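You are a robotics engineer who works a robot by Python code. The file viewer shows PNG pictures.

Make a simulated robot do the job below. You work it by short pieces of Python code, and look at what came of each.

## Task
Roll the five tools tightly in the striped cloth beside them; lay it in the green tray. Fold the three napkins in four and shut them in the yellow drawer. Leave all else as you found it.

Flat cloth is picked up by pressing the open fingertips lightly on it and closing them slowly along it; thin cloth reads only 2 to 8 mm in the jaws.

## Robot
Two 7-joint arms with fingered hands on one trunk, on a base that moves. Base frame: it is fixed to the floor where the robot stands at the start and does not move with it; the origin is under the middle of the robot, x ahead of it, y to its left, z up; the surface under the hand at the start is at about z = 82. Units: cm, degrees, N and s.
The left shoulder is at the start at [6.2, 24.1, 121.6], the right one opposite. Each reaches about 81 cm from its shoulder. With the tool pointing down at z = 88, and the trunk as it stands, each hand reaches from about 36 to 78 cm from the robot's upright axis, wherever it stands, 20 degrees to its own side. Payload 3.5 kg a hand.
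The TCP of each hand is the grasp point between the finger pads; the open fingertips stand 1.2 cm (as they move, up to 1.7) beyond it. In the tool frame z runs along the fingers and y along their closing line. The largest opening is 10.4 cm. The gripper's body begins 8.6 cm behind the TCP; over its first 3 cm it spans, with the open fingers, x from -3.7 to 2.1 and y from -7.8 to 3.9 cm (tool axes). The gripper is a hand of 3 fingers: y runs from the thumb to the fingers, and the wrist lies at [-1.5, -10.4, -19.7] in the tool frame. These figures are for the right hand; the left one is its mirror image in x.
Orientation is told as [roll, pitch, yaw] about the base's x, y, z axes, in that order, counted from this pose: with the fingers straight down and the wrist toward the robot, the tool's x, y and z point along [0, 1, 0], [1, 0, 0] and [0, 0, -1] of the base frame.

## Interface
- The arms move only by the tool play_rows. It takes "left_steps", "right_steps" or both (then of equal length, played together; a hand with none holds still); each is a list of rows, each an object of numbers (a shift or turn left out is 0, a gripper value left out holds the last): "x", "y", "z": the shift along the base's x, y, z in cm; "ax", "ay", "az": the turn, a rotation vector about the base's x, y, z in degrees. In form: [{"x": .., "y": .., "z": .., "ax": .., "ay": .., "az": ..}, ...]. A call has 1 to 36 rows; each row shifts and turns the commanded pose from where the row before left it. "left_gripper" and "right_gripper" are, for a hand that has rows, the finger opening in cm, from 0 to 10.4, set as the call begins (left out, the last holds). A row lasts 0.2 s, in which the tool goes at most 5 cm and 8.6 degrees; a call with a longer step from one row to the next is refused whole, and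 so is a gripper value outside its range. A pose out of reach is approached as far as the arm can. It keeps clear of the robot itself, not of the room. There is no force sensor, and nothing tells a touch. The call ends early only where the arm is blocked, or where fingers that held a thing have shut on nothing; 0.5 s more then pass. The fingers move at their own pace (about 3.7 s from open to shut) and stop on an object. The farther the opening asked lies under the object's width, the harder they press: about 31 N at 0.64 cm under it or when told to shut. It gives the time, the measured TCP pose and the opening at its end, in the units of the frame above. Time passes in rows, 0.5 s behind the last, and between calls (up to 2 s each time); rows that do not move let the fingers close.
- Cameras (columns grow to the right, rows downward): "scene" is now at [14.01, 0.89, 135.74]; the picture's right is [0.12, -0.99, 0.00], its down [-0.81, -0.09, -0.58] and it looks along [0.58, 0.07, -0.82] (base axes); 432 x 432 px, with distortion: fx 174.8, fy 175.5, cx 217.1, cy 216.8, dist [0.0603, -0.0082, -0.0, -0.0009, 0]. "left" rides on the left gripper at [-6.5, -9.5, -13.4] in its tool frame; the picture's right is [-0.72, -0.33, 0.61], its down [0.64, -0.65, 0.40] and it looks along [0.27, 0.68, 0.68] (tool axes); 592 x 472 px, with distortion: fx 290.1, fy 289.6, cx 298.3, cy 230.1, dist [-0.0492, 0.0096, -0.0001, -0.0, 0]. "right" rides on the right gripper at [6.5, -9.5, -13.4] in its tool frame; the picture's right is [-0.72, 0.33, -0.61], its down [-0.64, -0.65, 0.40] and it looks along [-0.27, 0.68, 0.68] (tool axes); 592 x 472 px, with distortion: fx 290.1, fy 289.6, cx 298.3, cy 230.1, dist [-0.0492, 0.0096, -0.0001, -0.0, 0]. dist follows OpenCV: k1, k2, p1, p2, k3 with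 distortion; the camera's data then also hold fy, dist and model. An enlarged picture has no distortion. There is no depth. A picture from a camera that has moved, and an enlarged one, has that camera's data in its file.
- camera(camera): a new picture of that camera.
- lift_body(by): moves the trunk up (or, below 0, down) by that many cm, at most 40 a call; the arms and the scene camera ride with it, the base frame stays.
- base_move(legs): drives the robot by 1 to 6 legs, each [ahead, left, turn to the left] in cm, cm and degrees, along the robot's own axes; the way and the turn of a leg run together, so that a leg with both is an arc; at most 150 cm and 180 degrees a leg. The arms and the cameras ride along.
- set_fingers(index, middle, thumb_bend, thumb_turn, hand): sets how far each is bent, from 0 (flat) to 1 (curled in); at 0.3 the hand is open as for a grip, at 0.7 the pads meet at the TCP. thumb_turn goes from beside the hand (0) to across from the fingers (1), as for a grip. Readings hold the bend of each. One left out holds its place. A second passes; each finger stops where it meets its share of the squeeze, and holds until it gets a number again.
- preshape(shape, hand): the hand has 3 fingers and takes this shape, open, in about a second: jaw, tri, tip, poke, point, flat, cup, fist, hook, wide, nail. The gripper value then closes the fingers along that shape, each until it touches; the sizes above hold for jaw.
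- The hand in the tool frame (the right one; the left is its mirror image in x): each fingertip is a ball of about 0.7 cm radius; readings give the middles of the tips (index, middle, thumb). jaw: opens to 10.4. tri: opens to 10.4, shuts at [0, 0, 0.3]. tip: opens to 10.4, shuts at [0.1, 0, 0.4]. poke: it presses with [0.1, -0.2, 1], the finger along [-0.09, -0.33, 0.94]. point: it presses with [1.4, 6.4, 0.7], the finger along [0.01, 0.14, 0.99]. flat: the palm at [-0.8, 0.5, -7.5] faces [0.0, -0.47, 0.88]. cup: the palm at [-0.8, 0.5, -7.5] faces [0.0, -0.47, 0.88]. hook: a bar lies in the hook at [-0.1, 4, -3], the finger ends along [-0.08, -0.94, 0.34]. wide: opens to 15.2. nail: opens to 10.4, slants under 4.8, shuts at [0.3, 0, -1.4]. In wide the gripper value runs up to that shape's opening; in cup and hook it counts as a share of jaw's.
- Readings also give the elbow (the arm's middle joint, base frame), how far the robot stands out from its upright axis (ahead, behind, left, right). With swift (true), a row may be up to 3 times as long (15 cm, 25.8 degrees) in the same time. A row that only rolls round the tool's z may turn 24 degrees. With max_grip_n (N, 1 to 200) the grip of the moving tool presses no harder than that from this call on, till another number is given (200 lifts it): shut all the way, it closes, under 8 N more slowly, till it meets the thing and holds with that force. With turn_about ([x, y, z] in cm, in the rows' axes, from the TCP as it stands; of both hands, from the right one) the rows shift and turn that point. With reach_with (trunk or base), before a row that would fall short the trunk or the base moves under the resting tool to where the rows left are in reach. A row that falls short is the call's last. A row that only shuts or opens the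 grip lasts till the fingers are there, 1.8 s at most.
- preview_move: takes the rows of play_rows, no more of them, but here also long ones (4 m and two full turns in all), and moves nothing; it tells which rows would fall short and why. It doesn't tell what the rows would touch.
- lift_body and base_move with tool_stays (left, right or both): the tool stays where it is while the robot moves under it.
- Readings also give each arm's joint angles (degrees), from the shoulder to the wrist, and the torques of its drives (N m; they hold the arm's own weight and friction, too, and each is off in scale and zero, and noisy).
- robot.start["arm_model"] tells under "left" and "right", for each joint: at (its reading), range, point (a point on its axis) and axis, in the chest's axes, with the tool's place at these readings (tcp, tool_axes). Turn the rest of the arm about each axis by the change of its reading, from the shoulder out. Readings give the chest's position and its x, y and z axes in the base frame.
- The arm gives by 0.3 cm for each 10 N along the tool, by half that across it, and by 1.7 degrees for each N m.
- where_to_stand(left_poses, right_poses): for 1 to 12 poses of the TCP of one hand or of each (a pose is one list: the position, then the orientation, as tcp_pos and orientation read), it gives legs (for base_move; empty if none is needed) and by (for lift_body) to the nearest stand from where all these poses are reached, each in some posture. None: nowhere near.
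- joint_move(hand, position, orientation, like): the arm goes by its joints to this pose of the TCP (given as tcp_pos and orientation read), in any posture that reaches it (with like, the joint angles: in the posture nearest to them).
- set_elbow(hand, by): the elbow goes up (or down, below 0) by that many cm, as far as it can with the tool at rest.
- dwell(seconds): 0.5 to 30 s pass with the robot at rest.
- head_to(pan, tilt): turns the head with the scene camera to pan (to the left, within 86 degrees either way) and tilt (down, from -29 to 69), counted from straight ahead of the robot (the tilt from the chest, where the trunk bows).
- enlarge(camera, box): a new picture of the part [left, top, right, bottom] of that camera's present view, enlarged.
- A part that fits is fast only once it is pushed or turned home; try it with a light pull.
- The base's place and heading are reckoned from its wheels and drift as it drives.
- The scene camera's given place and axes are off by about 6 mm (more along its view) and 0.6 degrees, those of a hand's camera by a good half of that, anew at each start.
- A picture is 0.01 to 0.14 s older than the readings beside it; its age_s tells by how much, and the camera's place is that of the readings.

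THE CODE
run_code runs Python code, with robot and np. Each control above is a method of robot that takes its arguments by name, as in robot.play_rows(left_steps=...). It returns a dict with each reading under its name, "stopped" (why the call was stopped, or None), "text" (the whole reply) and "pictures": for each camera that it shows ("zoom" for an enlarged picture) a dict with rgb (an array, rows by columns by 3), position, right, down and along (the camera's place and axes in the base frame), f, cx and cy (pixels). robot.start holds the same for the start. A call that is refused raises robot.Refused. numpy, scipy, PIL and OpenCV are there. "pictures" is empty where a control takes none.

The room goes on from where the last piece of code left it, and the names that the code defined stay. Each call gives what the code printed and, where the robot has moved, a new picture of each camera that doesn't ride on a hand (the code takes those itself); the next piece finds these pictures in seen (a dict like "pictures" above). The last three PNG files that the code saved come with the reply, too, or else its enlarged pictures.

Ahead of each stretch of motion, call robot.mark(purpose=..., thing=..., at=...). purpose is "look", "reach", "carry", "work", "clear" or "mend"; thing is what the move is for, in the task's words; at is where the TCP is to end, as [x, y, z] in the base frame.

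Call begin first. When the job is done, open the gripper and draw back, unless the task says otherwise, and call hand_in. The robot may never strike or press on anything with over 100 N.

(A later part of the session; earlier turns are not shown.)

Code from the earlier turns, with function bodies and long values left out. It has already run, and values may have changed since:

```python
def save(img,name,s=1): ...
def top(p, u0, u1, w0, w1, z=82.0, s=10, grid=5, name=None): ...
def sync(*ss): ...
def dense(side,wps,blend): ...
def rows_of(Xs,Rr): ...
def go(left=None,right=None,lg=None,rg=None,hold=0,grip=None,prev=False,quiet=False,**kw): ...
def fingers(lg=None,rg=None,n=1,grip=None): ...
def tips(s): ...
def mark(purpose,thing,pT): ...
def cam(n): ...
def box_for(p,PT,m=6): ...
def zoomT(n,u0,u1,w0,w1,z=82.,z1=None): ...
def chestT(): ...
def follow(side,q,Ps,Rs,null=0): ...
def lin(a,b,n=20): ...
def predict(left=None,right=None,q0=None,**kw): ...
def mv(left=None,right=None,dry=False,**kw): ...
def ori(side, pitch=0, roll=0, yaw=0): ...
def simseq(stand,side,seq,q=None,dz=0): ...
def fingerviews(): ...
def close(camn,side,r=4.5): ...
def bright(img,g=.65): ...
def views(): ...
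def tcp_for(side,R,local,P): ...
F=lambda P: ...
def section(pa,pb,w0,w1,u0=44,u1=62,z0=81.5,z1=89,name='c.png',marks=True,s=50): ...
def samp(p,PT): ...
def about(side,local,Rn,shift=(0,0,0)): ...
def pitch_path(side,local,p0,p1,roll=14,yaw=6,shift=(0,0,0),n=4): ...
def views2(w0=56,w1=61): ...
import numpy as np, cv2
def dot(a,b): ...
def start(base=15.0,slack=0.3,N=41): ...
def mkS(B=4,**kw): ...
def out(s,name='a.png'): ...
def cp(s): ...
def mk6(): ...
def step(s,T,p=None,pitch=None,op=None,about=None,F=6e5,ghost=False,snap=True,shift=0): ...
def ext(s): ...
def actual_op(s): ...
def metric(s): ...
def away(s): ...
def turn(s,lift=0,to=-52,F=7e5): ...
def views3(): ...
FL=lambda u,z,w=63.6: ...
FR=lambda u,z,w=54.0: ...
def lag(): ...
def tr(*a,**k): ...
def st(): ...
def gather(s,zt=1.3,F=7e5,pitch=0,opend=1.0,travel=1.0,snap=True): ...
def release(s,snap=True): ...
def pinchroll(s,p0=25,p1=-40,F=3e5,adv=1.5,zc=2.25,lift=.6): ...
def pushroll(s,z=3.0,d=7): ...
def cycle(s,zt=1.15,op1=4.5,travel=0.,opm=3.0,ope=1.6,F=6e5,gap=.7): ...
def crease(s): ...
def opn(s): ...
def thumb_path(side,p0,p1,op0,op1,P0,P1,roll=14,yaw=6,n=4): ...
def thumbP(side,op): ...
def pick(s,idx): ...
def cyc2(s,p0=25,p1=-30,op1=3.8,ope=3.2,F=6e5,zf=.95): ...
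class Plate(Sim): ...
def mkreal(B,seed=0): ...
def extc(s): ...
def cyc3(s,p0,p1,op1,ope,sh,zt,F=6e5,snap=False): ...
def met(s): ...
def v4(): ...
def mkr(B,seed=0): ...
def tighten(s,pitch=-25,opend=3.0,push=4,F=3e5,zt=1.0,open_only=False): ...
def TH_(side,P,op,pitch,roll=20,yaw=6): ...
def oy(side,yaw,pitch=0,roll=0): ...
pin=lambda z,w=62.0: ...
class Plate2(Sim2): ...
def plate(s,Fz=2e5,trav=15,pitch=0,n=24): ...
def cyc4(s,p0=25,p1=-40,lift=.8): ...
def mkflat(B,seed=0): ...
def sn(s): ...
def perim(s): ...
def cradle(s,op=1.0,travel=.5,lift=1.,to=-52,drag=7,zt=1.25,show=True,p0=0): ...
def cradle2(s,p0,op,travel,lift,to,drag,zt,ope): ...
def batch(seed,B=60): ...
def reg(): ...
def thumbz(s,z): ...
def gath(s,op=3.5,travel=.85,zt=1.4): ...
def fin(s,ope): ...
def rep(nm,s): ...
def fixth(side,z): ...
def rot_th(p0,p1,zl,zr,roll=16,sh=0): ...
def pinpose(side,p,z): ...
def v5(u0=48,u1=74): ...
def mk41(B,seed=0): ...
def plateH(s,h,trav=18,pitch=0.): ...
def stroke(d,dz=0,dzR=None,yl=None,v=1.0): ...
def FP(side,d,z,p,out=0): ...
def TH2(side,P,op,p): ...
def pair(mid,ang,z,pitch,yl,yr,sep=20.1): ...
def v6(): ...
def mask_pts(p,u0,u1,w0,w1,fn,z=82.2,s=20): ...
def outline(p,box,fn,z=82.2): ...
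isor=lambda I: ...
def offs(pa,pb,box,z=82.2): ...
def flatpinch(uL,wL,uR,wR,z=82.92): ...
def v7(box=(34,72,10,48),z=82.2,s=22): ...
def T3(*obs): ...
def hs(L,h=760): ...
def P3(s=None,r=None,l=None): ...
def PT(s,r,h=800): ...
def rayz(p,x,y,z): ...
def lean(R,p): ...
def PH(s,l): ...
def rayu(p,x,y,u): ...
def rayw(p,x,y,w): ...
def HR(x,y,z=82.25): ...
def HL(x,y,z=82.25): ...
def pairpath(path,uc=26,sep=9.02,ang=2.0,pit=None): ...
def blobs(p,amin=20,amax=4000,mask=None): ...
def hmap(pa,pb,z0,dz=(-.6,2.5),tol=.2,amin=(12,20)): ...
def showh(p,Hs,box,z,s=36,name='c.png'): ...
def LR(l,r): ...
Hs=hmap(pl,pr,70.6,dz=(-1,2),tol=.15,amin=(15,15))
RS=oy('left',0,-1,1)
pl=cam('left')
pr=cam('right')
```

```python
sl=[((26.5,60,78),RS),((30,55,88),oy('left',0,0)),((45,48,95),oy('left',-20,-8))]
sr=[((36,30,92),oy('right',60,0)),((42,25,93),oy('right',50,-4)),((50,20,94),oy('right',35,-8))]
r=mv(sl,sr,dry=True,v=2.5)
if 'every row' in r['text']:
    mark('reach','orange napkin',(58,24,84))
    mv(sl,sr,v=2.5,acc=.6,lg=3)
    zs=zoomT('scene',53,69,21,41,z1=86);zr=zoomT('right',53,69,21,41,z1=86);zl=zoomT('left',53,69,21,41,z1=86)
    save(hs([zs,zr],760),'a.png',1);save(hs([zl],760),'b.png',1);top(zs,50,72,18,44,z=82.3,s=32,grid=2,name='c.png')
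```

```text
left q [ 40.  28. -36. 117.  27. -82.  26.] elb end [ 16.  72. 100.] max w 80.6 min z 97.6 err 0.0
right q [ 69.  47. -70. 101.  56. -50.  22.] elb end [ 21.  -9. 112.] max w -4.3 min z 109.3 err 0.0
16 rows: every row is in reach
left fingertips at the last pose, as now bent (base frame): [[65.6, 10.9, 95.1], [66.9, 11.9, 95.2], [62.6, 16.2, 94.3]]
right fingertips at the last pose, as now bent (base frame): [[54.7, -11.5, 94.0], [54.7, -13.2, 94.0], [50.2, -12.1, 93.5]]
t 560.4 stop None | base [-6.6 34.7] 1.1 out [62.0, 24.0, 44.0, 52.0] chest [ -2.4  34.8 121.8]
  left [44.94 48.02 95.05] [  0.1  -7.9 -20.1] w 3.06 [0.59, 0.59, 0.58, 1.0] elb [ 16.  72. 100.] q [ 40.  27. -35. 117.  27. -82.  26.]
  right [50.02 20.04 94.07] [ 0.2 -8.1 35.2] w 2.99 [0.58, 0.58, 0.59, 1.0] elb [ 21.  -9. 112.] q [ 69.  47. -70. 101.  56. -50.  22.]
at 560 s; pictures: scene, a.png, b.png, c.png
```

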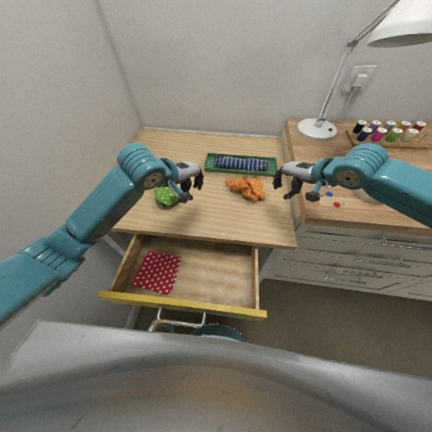

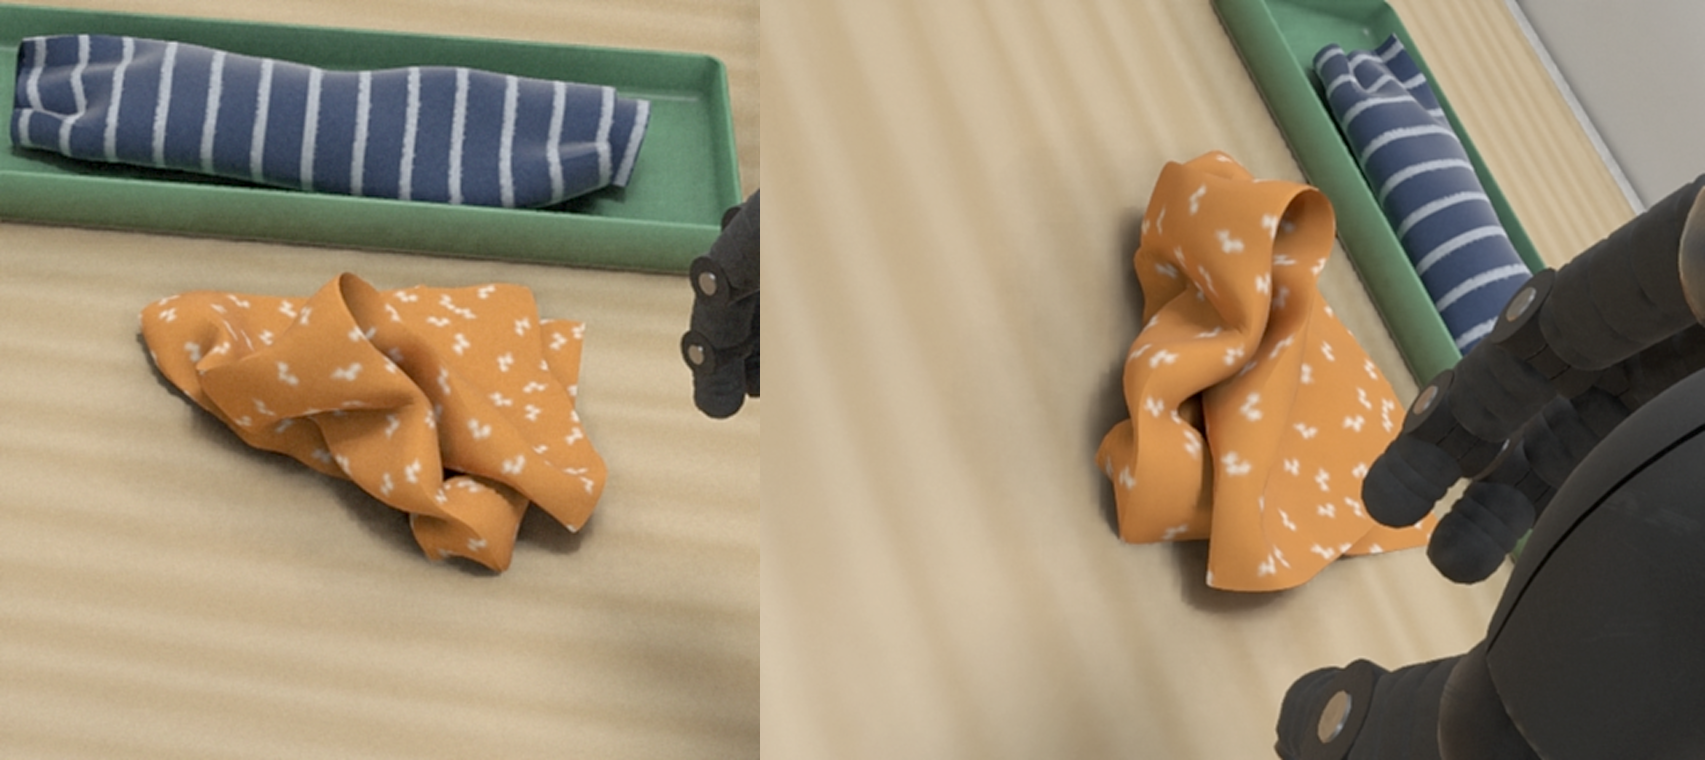

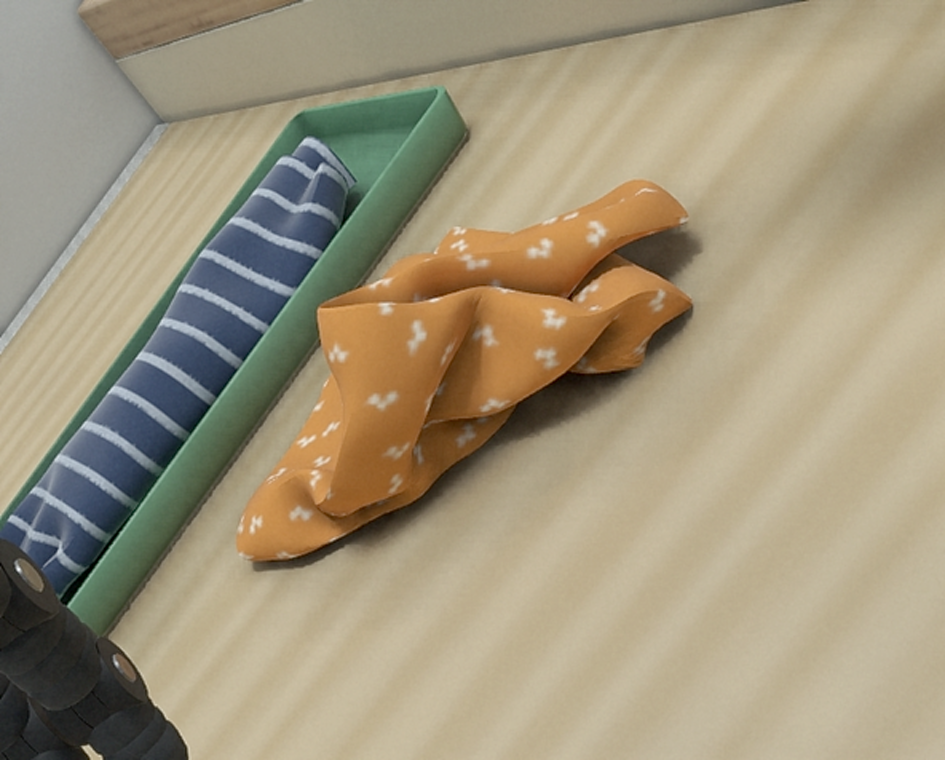

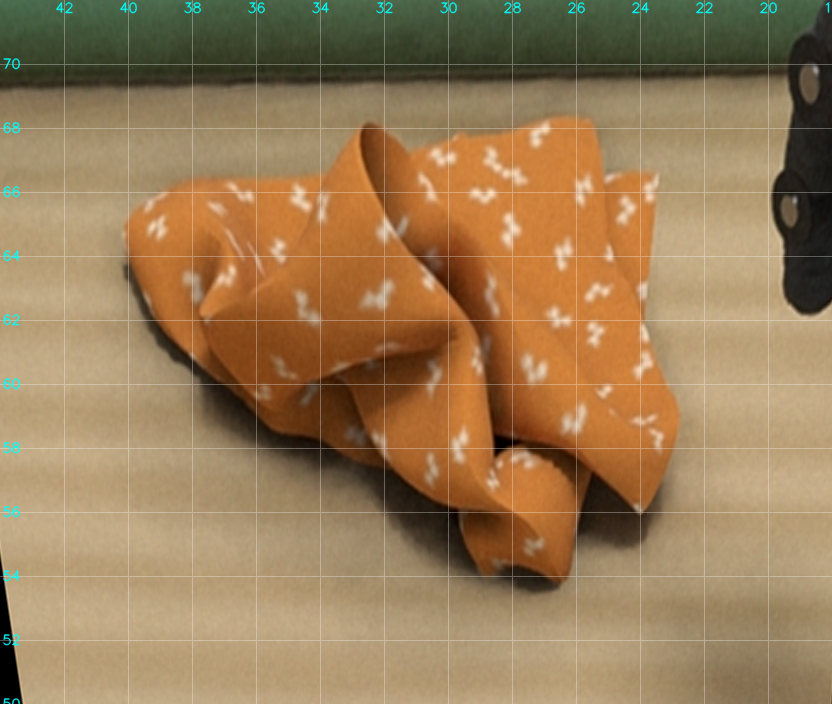

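```python
zs=zoomT('scene',53,60,22,31,z1=85);zr=zoomT('right',53,60,22,31,z1=85);zl=zoomT('left',53,60,22,31,z1=85)
save(hs([zs,zr],760),'a.png',1);save(hs([zl],760),'b.png',1)
```

```text
at 560 s; pictures: a.png, b.png
```

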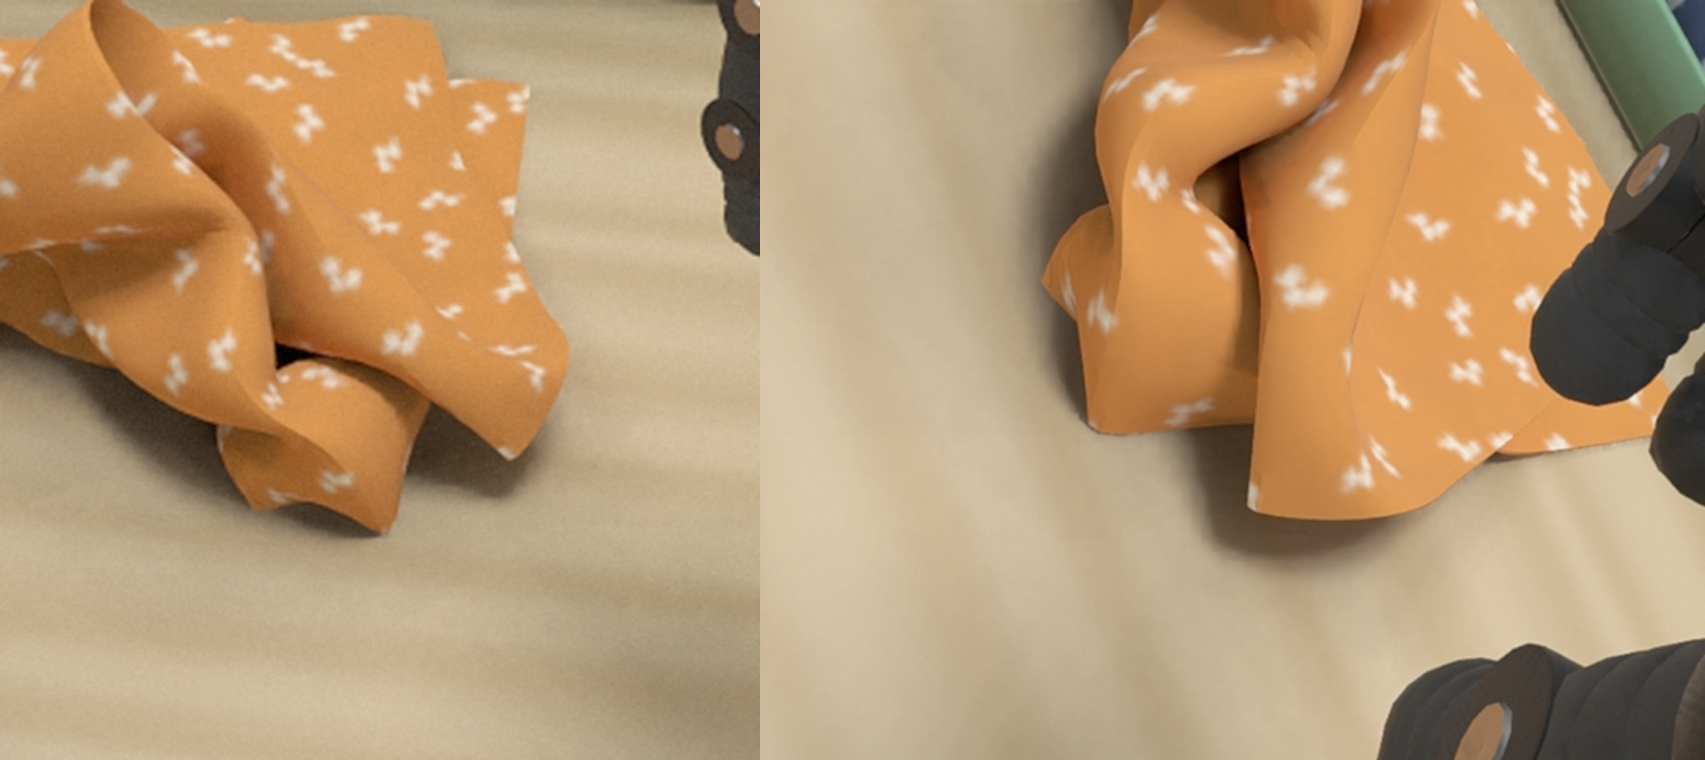

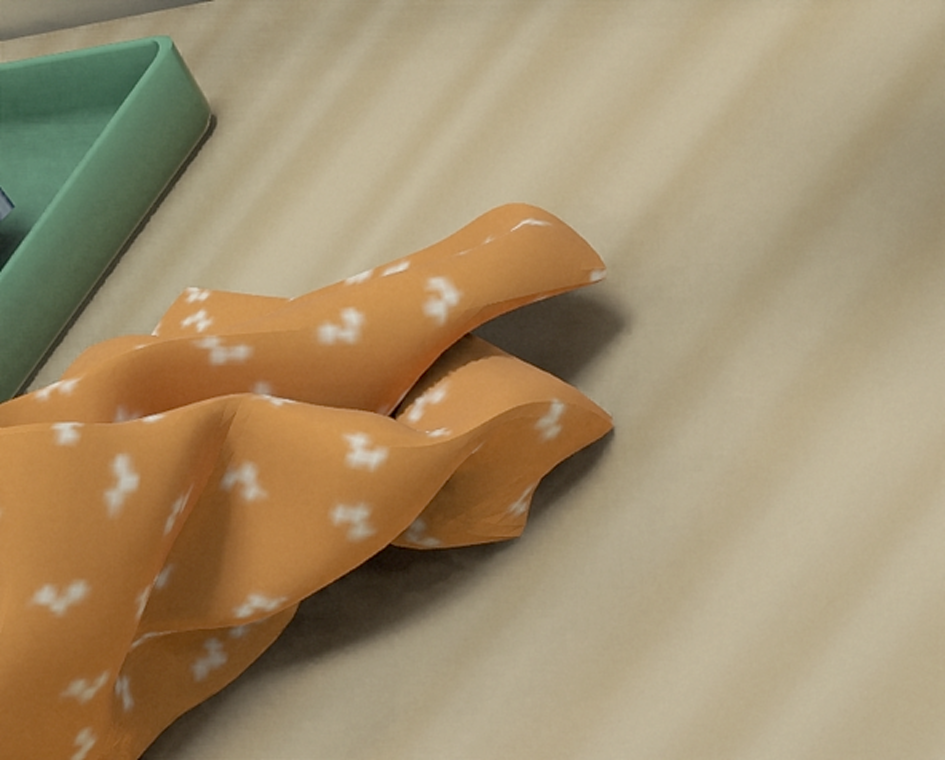

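```python
print('P',P3((512,460),(1252,510),(604,277)))
print('mark',P3((535,375),(1357,477),None),P3((515,351),(1383,458),(530,223)))
print('fl',P3((403,340),(1302,287),(441,298)))
print('edge',P3((568,350),(1420,512),None))
print('Q',P3((385,532),(1097,432),(613,425)))
print('Qm',P3((337,480),(1102,315),(551,418)))
print('Qb',P3((262,508),(1045,280),(520,537)))
print('Qtop',P3((272,395),(1150,180),(437,432)),P3((320,375),(1220,250),(428,402)))
```

```text
P (array([55.1, 24. , 83.5]), array([0.19, 0.19, 0.07]))
mark (array([56.7, 23.8, 84.1]), array([0.15, 0.15])) (array([56.4, 24. , 84.8]), array([0.36, 0.39, 0.38]))
fl (array([55.7, 26.5, 85.7]), array([0.19, 0.22, 0.08]))
edge (array([57.9, 23.1, 83.7]), array([0.19, 0.19]))
Q (array([54. , 26.2, 82.2]), array([0.19, 0.19, 0.1 ]))
Qm (array([53.7, 27.4, 83.9]), array([0.17, 0.17, 0.08]))
Qb (array([54.1, 28.7, 82.3]), array([0.11, 0.19, 0.08]))
Qtop (array([54.5, 28.9, 85.2]), array([0.15, 0.19, 0.1 ])) (array([55.6, 27.8, 84.6]), array([0.19, 0.18, 0.11]))
at 560 s; pictures: none, as the robot has not moved
```

```python
RP=oy('right',-38,-8,8)
seq=[((54,23,90),oy('right',-10,-8,5)),((55.8,24.5,86.5),RP),((56.05,24.6,84.25),RP)]
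r=mv(right=seq,dry=True,v=1.8)
if 'every row' in r['text']:
    mv(right=seq,v=1.8,acc=.45,rg=2.6,quiet=True);print(tips('right').round(1))
    za=zoomT('right',53,60,22,31,z1=85);zl=zoomT('left',53,60,22,31,z1=85)
    save(hs([za,zl],680),'a.png',1)
```

```text
right q [ 59.  11. -67.  70.   5. -84.  96.] elb end [ 25.   8. 104.] max w 8.3 min z 104.1 err 0.0
13 rows: every row is in reach
right fingertips at the last pose, as now bent (base frame): [[61.3, -13.6, 84.3], [59.7, -14.2, 84.1], [59.4, -9.5, 83.7]]
[[58.  23.9 84.3]
 [57.  22.6 84.1]
 [54.4 25.9 83.8]]
at 564 s; pictures: scene, a.png
```

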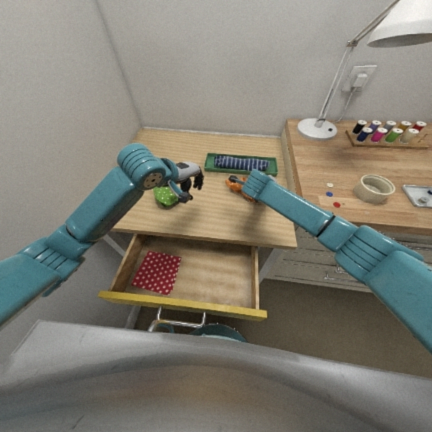

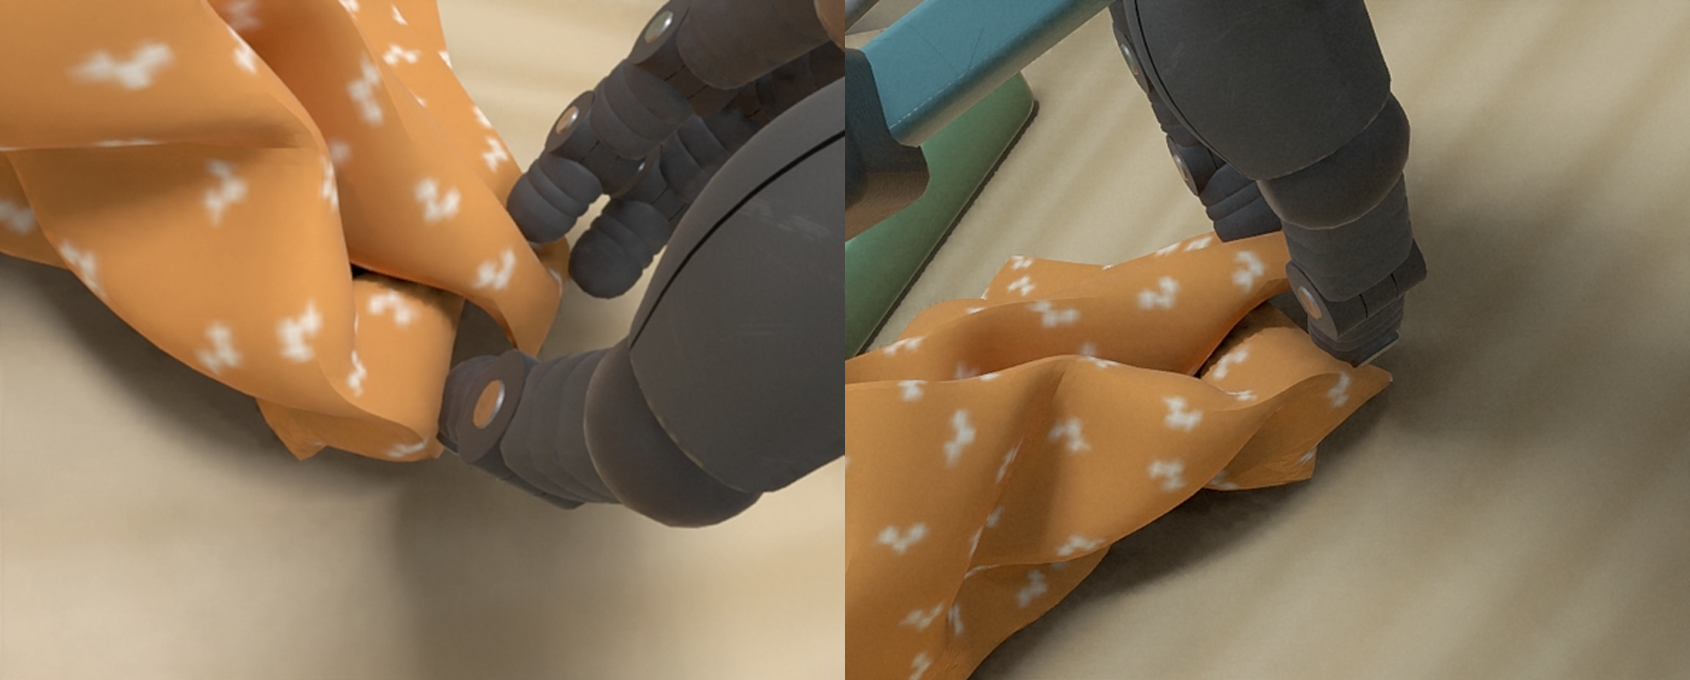

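```python
mark('work','orange napkin',(58,21.5,94))
fingers(rg=0,n=7,grip=10)
za=zoomT('right',53,60,22,31,z1=85)
sr=[((56.3,23.8,88),oy('right',-25,-8,8)),((58.3,22.5,93.5),oy('right',-5,-12,8))]
sl=[((46,44,94),oy('left',-15,-10,10)),((48,39,92),oy('left',-10,-12,20))]
mv(sl,sr,v=1.5,acc=.45)
zs=zoomT('scene',50,66,20,40,z1=94);zl=zoomT('left',50,64,20,36,z1=92)
save(hs([za],500),'b.png',1);save(hs([zs,zl],760),'a.png',1)
```

```text
t 569.3 stop None | base [-6.6 34.7] 1.1 out [68.0, 24.0, 37.0, 44.0] chest [ -2.4  34.8 121.9]
  left [47.92 39.04 92.03] [-20.1 -12.  -10.1] w 3.06 [0.59, 0.59, 0.58, 1.0] elb [15. 65. 97.] q [ 35.  15. -34. 104.  22. -66.  35.]
  right [58.33 22.61 93.6 ] [  8.2 -12.1  -5.1] w 0.0 [0.7, 0.71, 0.7, 1.0] elb [ 25.  -1. 108.] q [ 66.  28. -65.  87.  23. -65.  66.]
at 570 s; pictures: scene, b.png, a.png
```

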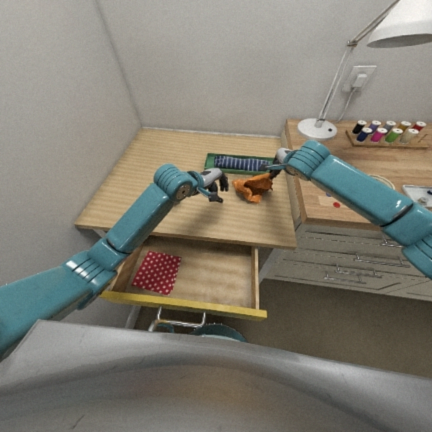

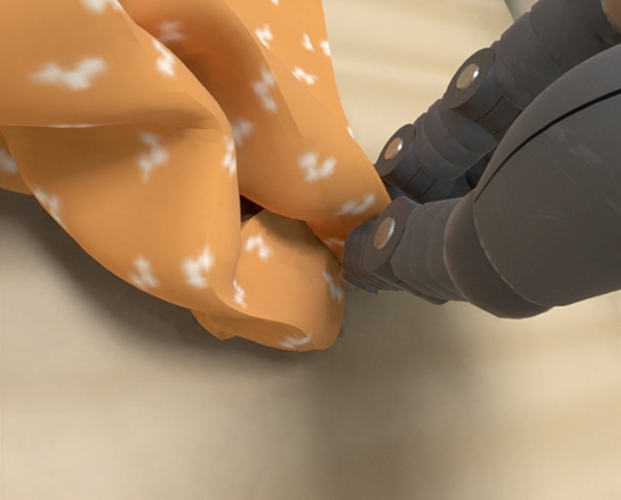

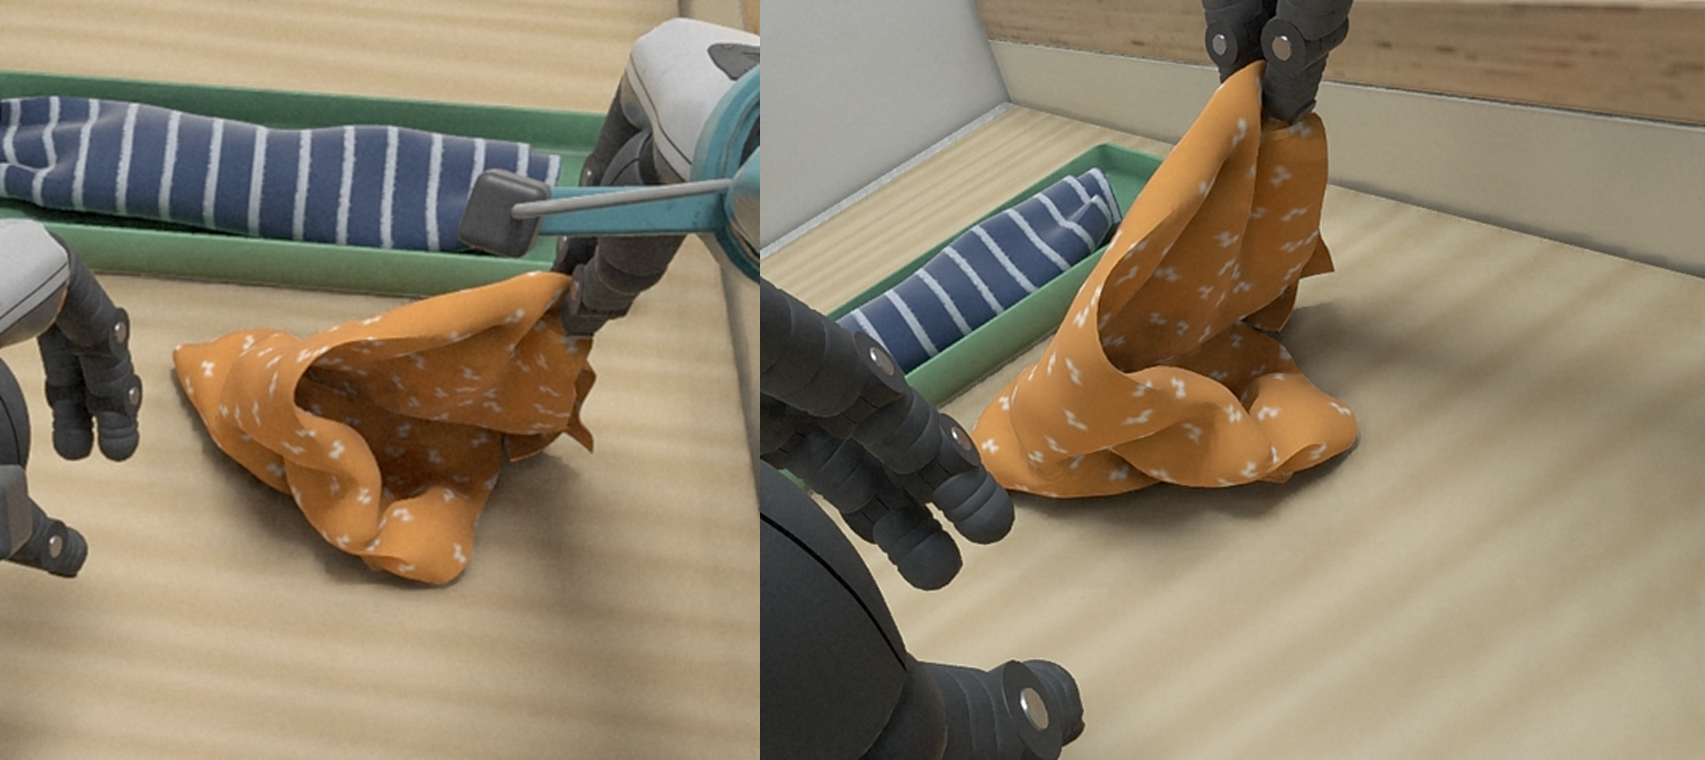

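```python
zs=zoomT('scene',52,59,24,32,z1=85);zl=zoomT('left',52,59,24,32,z1=85);zr=zoomT('right',52,59,24,32,z1=85)
save(hs([zs,zr],760),'a.png',1);save(hs([zl],760),'b.png',1)
```

```text
at 570 s; pictures: a.png, b.png
```

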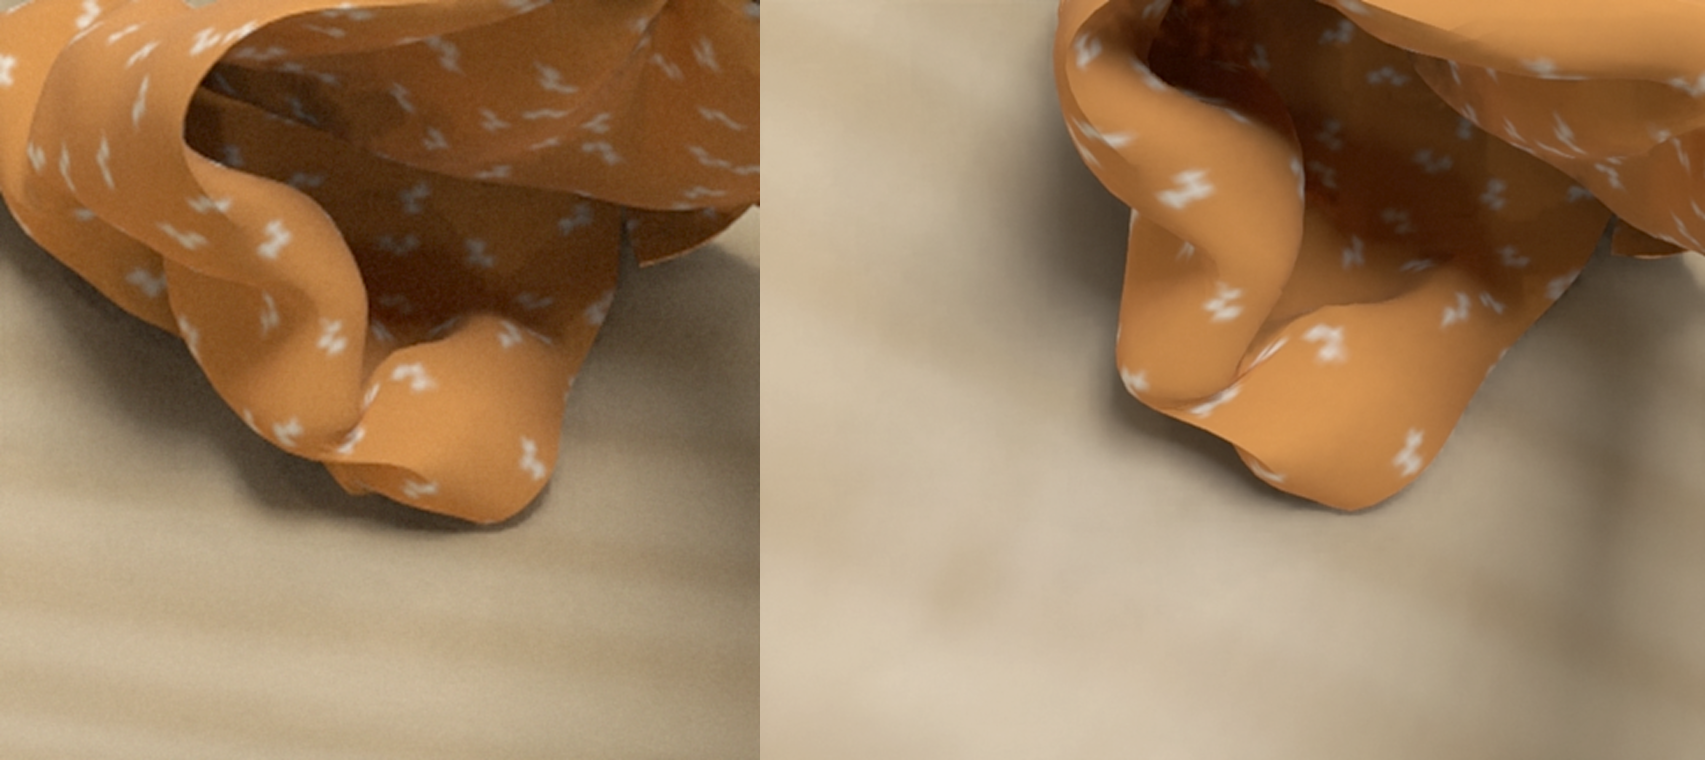

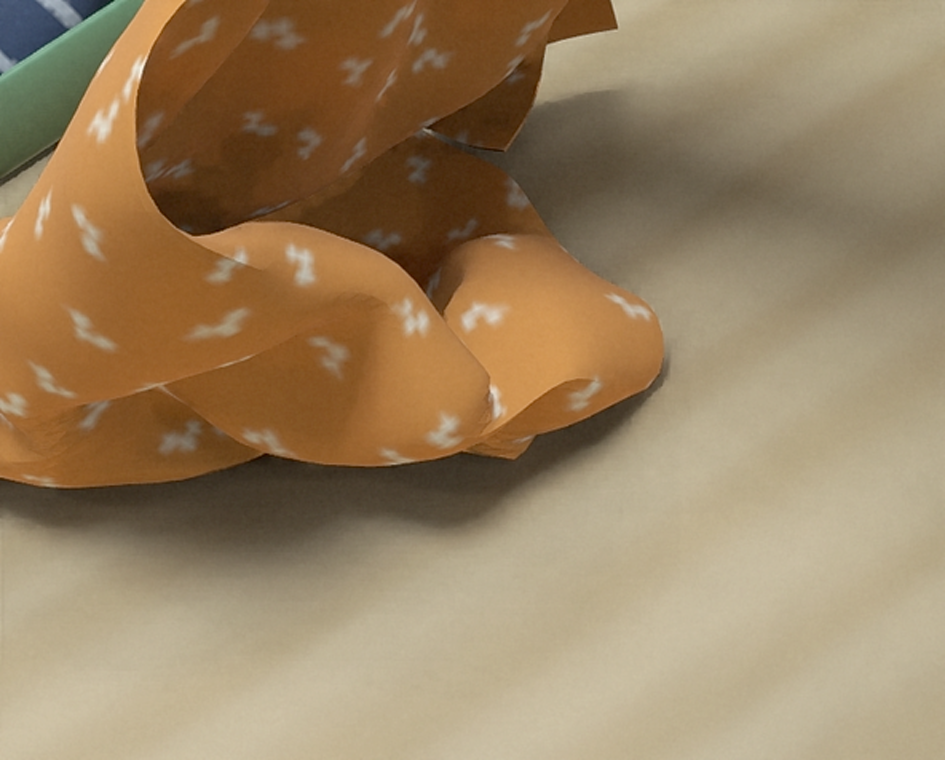

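```python
sr=[((57.5,24,102),oy('right',0,-12,8)),((54,27,111),oy('right',0,-12,8)),((50,28,116),oy('right',0,-12,8))]
sl=[((47,43,93),oy('left',-5,-10,30)),((46,46,95),oy('left',0,-5,45)),((46,47,96),oy('left',0,0,58))]
r=mv(sl,sr,dry=True,v=1.8)
if 'every row' in r['text']:
    mv(sl,sr,v=1.8,acc=.45,hold=5)
    zs=zoomT('scene',44,58,18,38,z=83,z1=116);zl=zoomT('left',44,58,18,38,z=83,z1=110)
    save(hs([zs,zl],800),'a.png',1)
```

```text
left q [ 24.  24. -12. 104.  63. -58.  35.] elb end [10. 71. 96.] max w 70.8 min z 95.9 err 0.0
right q [ 87.  25. -56. 106.  43. -97.  65.] elb end [ 28.   1. 119.] max w 0.7 min z 108.3 err 0.0
15 rows: every row is in reach
left fingertips at the last pose, as now bent (base frame): [[66.0, 10.6, 96.3], [66.5, 11.3, 94.9], [62.5, 13.5, 95.9]]
right fingertips at the last pose, as now bent (base frame): [[57.7, -5.1, 115.8], [56.5, -6.4, 115.5], [56.4, -5.1, 115.5]]
t 574.3 stop None | base [-6.6 34.7] 1.1 out [60.0, 24.0, 43.0, 42.0] chest [ -2.4  34.8 121.9]
  left [45.93 47.04 95.99] [-57.7   0.   -0. ] w 3.06 [0.59, 0.59, 0.58, 1.0] elb [10. 71. 96.] q [ 24.  25. -12. 104.  63. -58.  36.]
  right [ 50.    28.1  116.07] [  8.2 -11.8  -0.1] w 0.0 [0.7, 0.71, 0.7, 1.0] elb [ 29.   1. 119.] q [ 88.  25. -56. 106.  43. -97.  65.]
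at 575 s; pictures: scene, a.png
```

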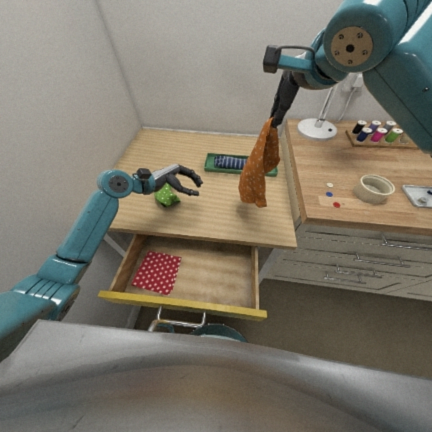

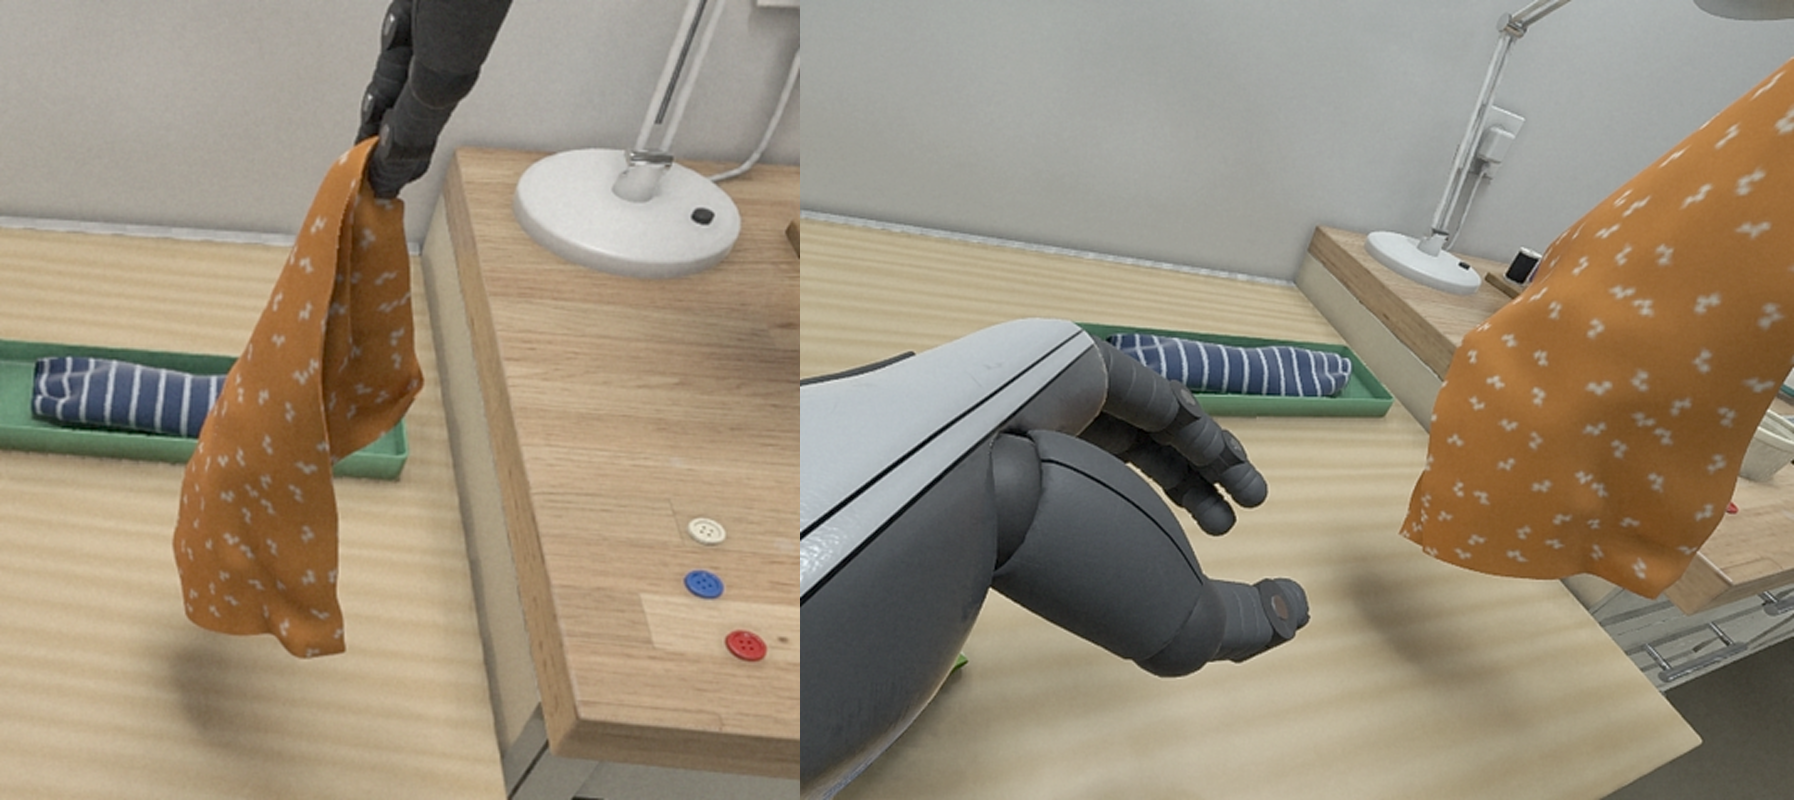

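```python
def tri_hs(a,b,h=800): return T3((zs,a[0]*432/h,a[1]*432/h),(zl,(b[0]-h)*476/h,b[1]*476/h))
print(tri_hs((345,652),(1690,560)),tri_hs((300,657),(1650,598)),tri_hs((185,620),(1420,550)))
pr=cam('right')
zs=zoomT('scene',42,56,24,34,z=86,z1=96);zl=zoomT('left',42,56,24,34,z=86,z1=96);zr=zoomT('right',42,56,24,34,z=86,z1=96)
save(hs([zs,zr],760),'a.png',1);save(hs([zl],760),'b.png',1)
```

```text
(array([41.9, 25.7, 95.7]), array([0.43, 0.43])) (array([41.7, 27.8, 94.4]), array([0.1, 0.1])) (array([48.5, 33.3, 89.2]), array([0.38, 0.38]))
at 576 s; pictures: a.png, b.png
```

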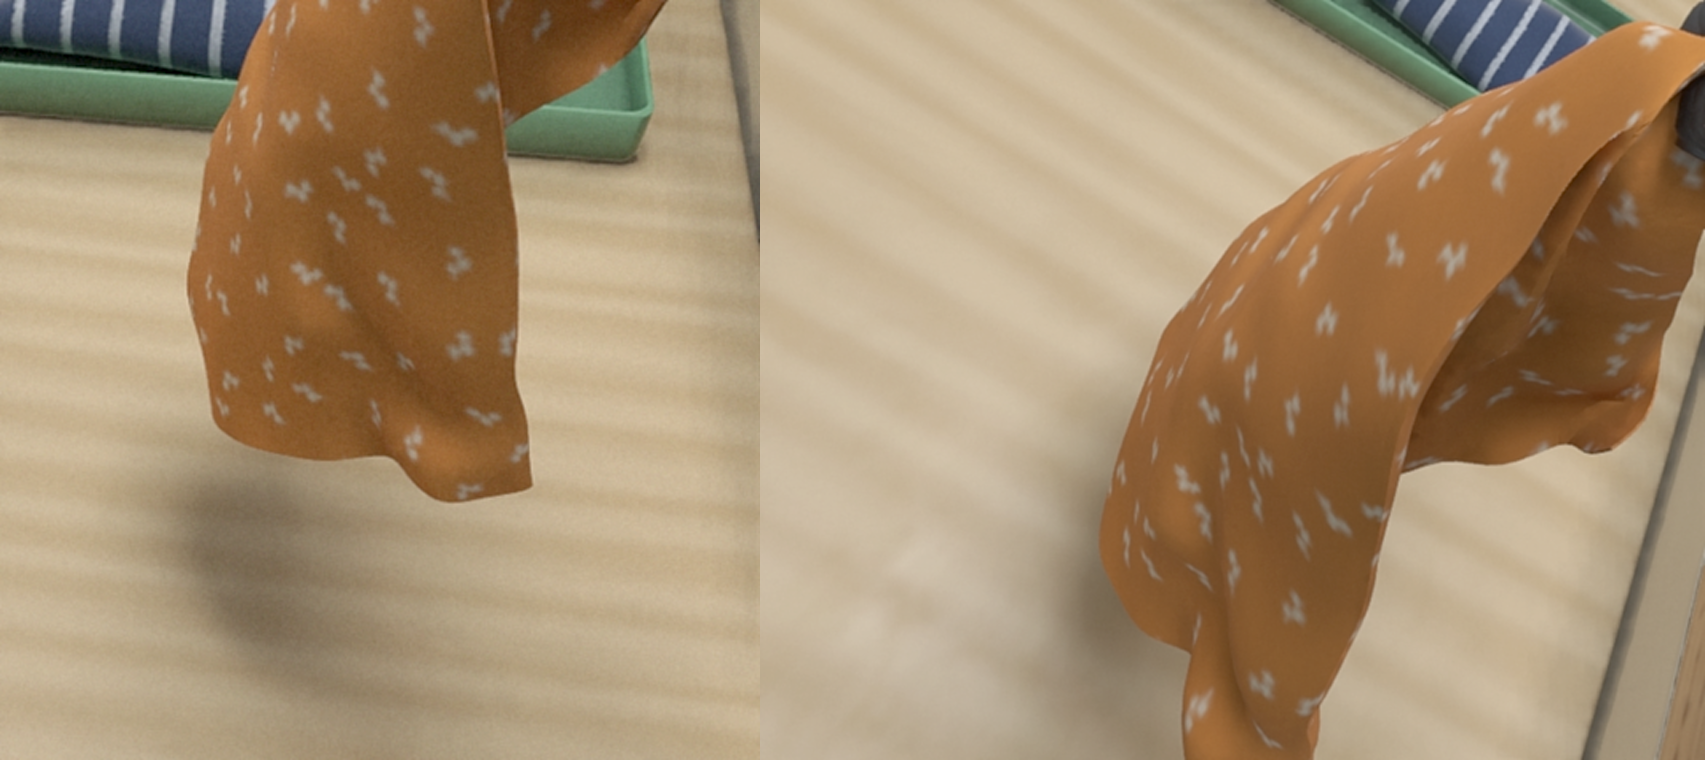

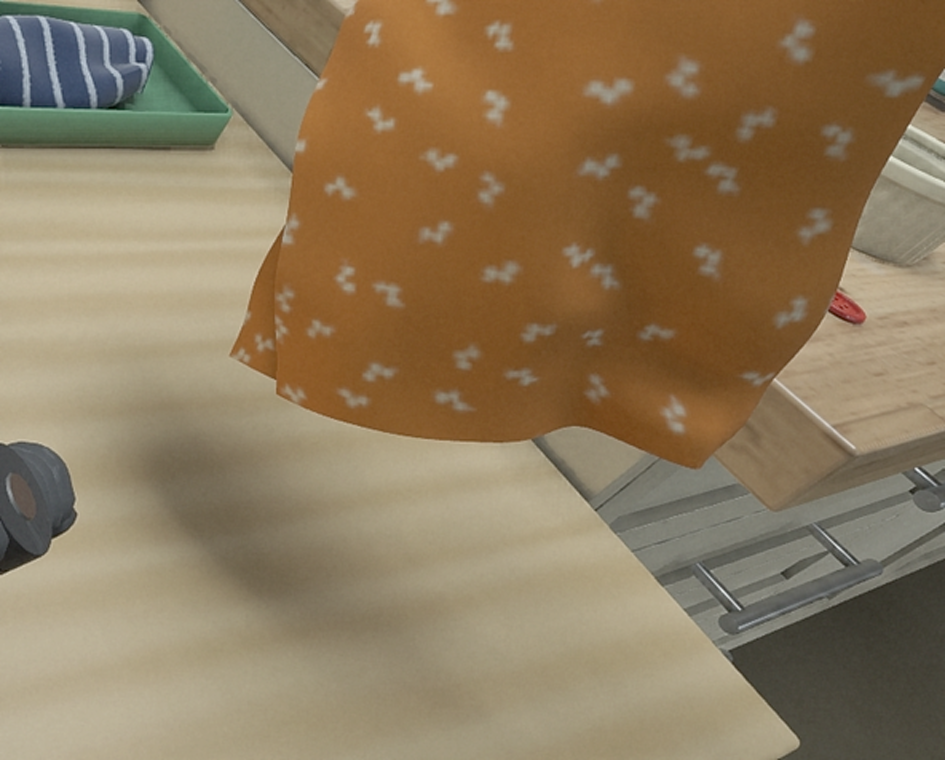

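```python
print('m1',P3((413,443),(1197,705),(674,413)),'m2',P3((460,345),(1262,683),(790,313)),'m3',P3((483,415),None,(757,378)))
print('Q',[rayz(zs,532*432/760,487*432/760,z) for z in(90,91,92,93)],[rayz(zs,518*432/760,453*432/760,z) for z in(91,92,93)])
st0=(-6.6,34.7,1.1)
for yr,yl,rl in[(-70,55,60),(-90,45,60),(-60,70,50)]:
    print(yr,yl,rl)
    simseq(st0,'right',[((46,26,117),oy('right',yr/2,-5,5)),((44,26,118),oy('right',yr,0,0))])
    simseq(st0,'left',[((38,40,97),oy('left',yl*.7,0,rl)),((40,32,94),oy('left',yl,0,rl))])
```

```text
m1 (array([43. , 28.6, 95.4]), array([0.1 , 0.26, 0.2 ])) m2 (array([43.2, 28.1, 98.9]), array([0.07, 0.24, 0.22])) m3 (array([42.7, 27.2, 97. ]), array([0.05, 0.05]))
Q [array([46.5, 24.3, 90. ]), array([45.6, 24.5, 91. ]), array([44.8, 24.8, 92. ]), array([43.9, 25. , 93. ])] [array([46.9, 24.9, 91. ]), array([46. , 25.1, 92. ]), array([45.1, 25.4, 93. ])]
-70 55 60
   r [ 46  26 117] [ 110.   20.  -79.  100.   62. -115.  106.] err 0.1 elbT [ 29.   4. 129.] elb robot [ 35. -32. 129.] wrist robot [ 41.  -5. 136.]
   r [ 44  26 118] [ 129.    7. -104.   78.   96. -115.  132.] err 0.0 elbT [ 26.  10. 137.] elb robot [ 32. -25. 137.] wrist robot [ 46.  -0. 138.]
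   l [38 40 97] [ -7.  -9. -24. 135. -17. -58.  72.] err 0.0 elbT [-5. 53. 92.] elb robot [ 2. 18. 92.] wrist robot [ 26.  12. 106.]
   l [40 32 94] [ -7. -23. -37. 111. -62. -53. 105.] err 0.0 elbT [-5. 45. 95.] elb robot [ 2. 11. 95.] wrist robot [ 26.  -2. 103.]
-90 45 60
   r [ 46  26 117] [ 116.   17.  -87.   95.   69. -115.  116.] err 0.1 elbT [ 28.   5. 131.] elb robot [ 34. -30. 131.] wrist robot [ 42.  -3. 136.]
   r [ 44  26 118] [ 133.   -1. -117.   64.  112. -115.  142.] err 0.0 elbT [ 25.  15. 138.] elb robot [ 31. -21. 138.] wrist robot [ 49.   1. 138.]
   l [38 40 97] [ -3.  -3. -21. 135.  -5. -60.  68.] err 0.0 elbT [-4. 56. 91.] elb robot [ 4. 22. 91.] wrist robot [ 27.  15. 106.]
   l [40 32 94] [ -9. -23. -32. 116. -44. -46.  85.] err 0.0 elbT [-6. 46. 95.] elb robot [ 1. 11. 95.] wrist robot [ 27.   2. 103.]
-60 70 50
   r [ 46  26 117] [ 106.   21.  -74.  102.   58. -115.  100.] err 0.1 elbT [ 29.   3. 127.] elb robot [ 35. -32. 127.] wrist robot [ 40.  -6. 136.]
   r [ 44  26 118] [ 126.   11.  -98.   84.   89. -115.  126.] err 0.0 elbT [ 27.   9. 136.] elb robot [ 33. -27. 136.] wrist robot [ 44.  -1. 138.]
   l [38 40 97] [  0. -10. -35. 132. -39. -76.  83.] err 0.0 elbT [-2. 52. 92.] elb robot [ 5. 17. 92.] wrist robot [ 26.   7. 109.]
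   l [40 32 94] [  9. -23. -47. 101. -67. -86. 117.] err 0.0 elbT [ 2. 45. 95.] elb robot [ 9. 10. 95.] wrist robot [ 28.  -8. 106.]
at 576 s; pictures: none, as the robot has not moved
```

```python
simseq(st0,'right',[((46,28,117),oy('right',50,-10,5)),((44,28,117),oy('right',100,-15,0)),((42,28,117),oy('right',135,-20,0)),((41,28,117),oy('right',155,-20,0))])
simseq(st0,'left',[((49,38,95),oy('left',-20,0,65)),((49,29,94),oy('left',-25,0,65))])
```

```text
r [ 46  28 117] [ 84.  32. -47. 100.  79. -80.  12.] err 0.0 elbT [ 27.  -3. 118.] elb robot [ 33. -38. 118.] wrist robot [ 46. -20. 134.]
   r [ 44  28 117] [ 84.  23. -41.  75. 107. -94. -45.] err 0.0 elbT [ 29.   1. 118.] elb robot [ 34. -34. 118.] wrist robot [ 54. -22. 133.]
   r [ 42  28 117] [  96.   12.  -57.   43.  127. -115.  -80.] err 0.5 elbT [ 30.   8. 123.] elb robot [ 36. -28. 123.] wrist robot [ 61. -19. 132.]
   r [ 41  28 117] [ 109.   -6. -110.    7.  164. -115. -114.] err 10.6 elbT [ 29.  17. 127.] elb robot [ 35. -18. 127.] wrist robot [ 63. -14. 133.]
   l [49 38 95] [ 42.  12. -20.  72.  82. -64.   9.] err 0.0 elbT [18. 65. 99.] elb robot [25. 29. 99.] wrist robot [ 53.  23. 102.]
   l [49 29 94] [ 47.   2. -25.  60.  80. -61.   5.] err 0.0 elbT [ 21.  59. 100.] elb robot [ 28.  24. 100.] wrist robot [ 54.  14. 101.]
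at 576 s; pictures: none, as the robot has not moved
```

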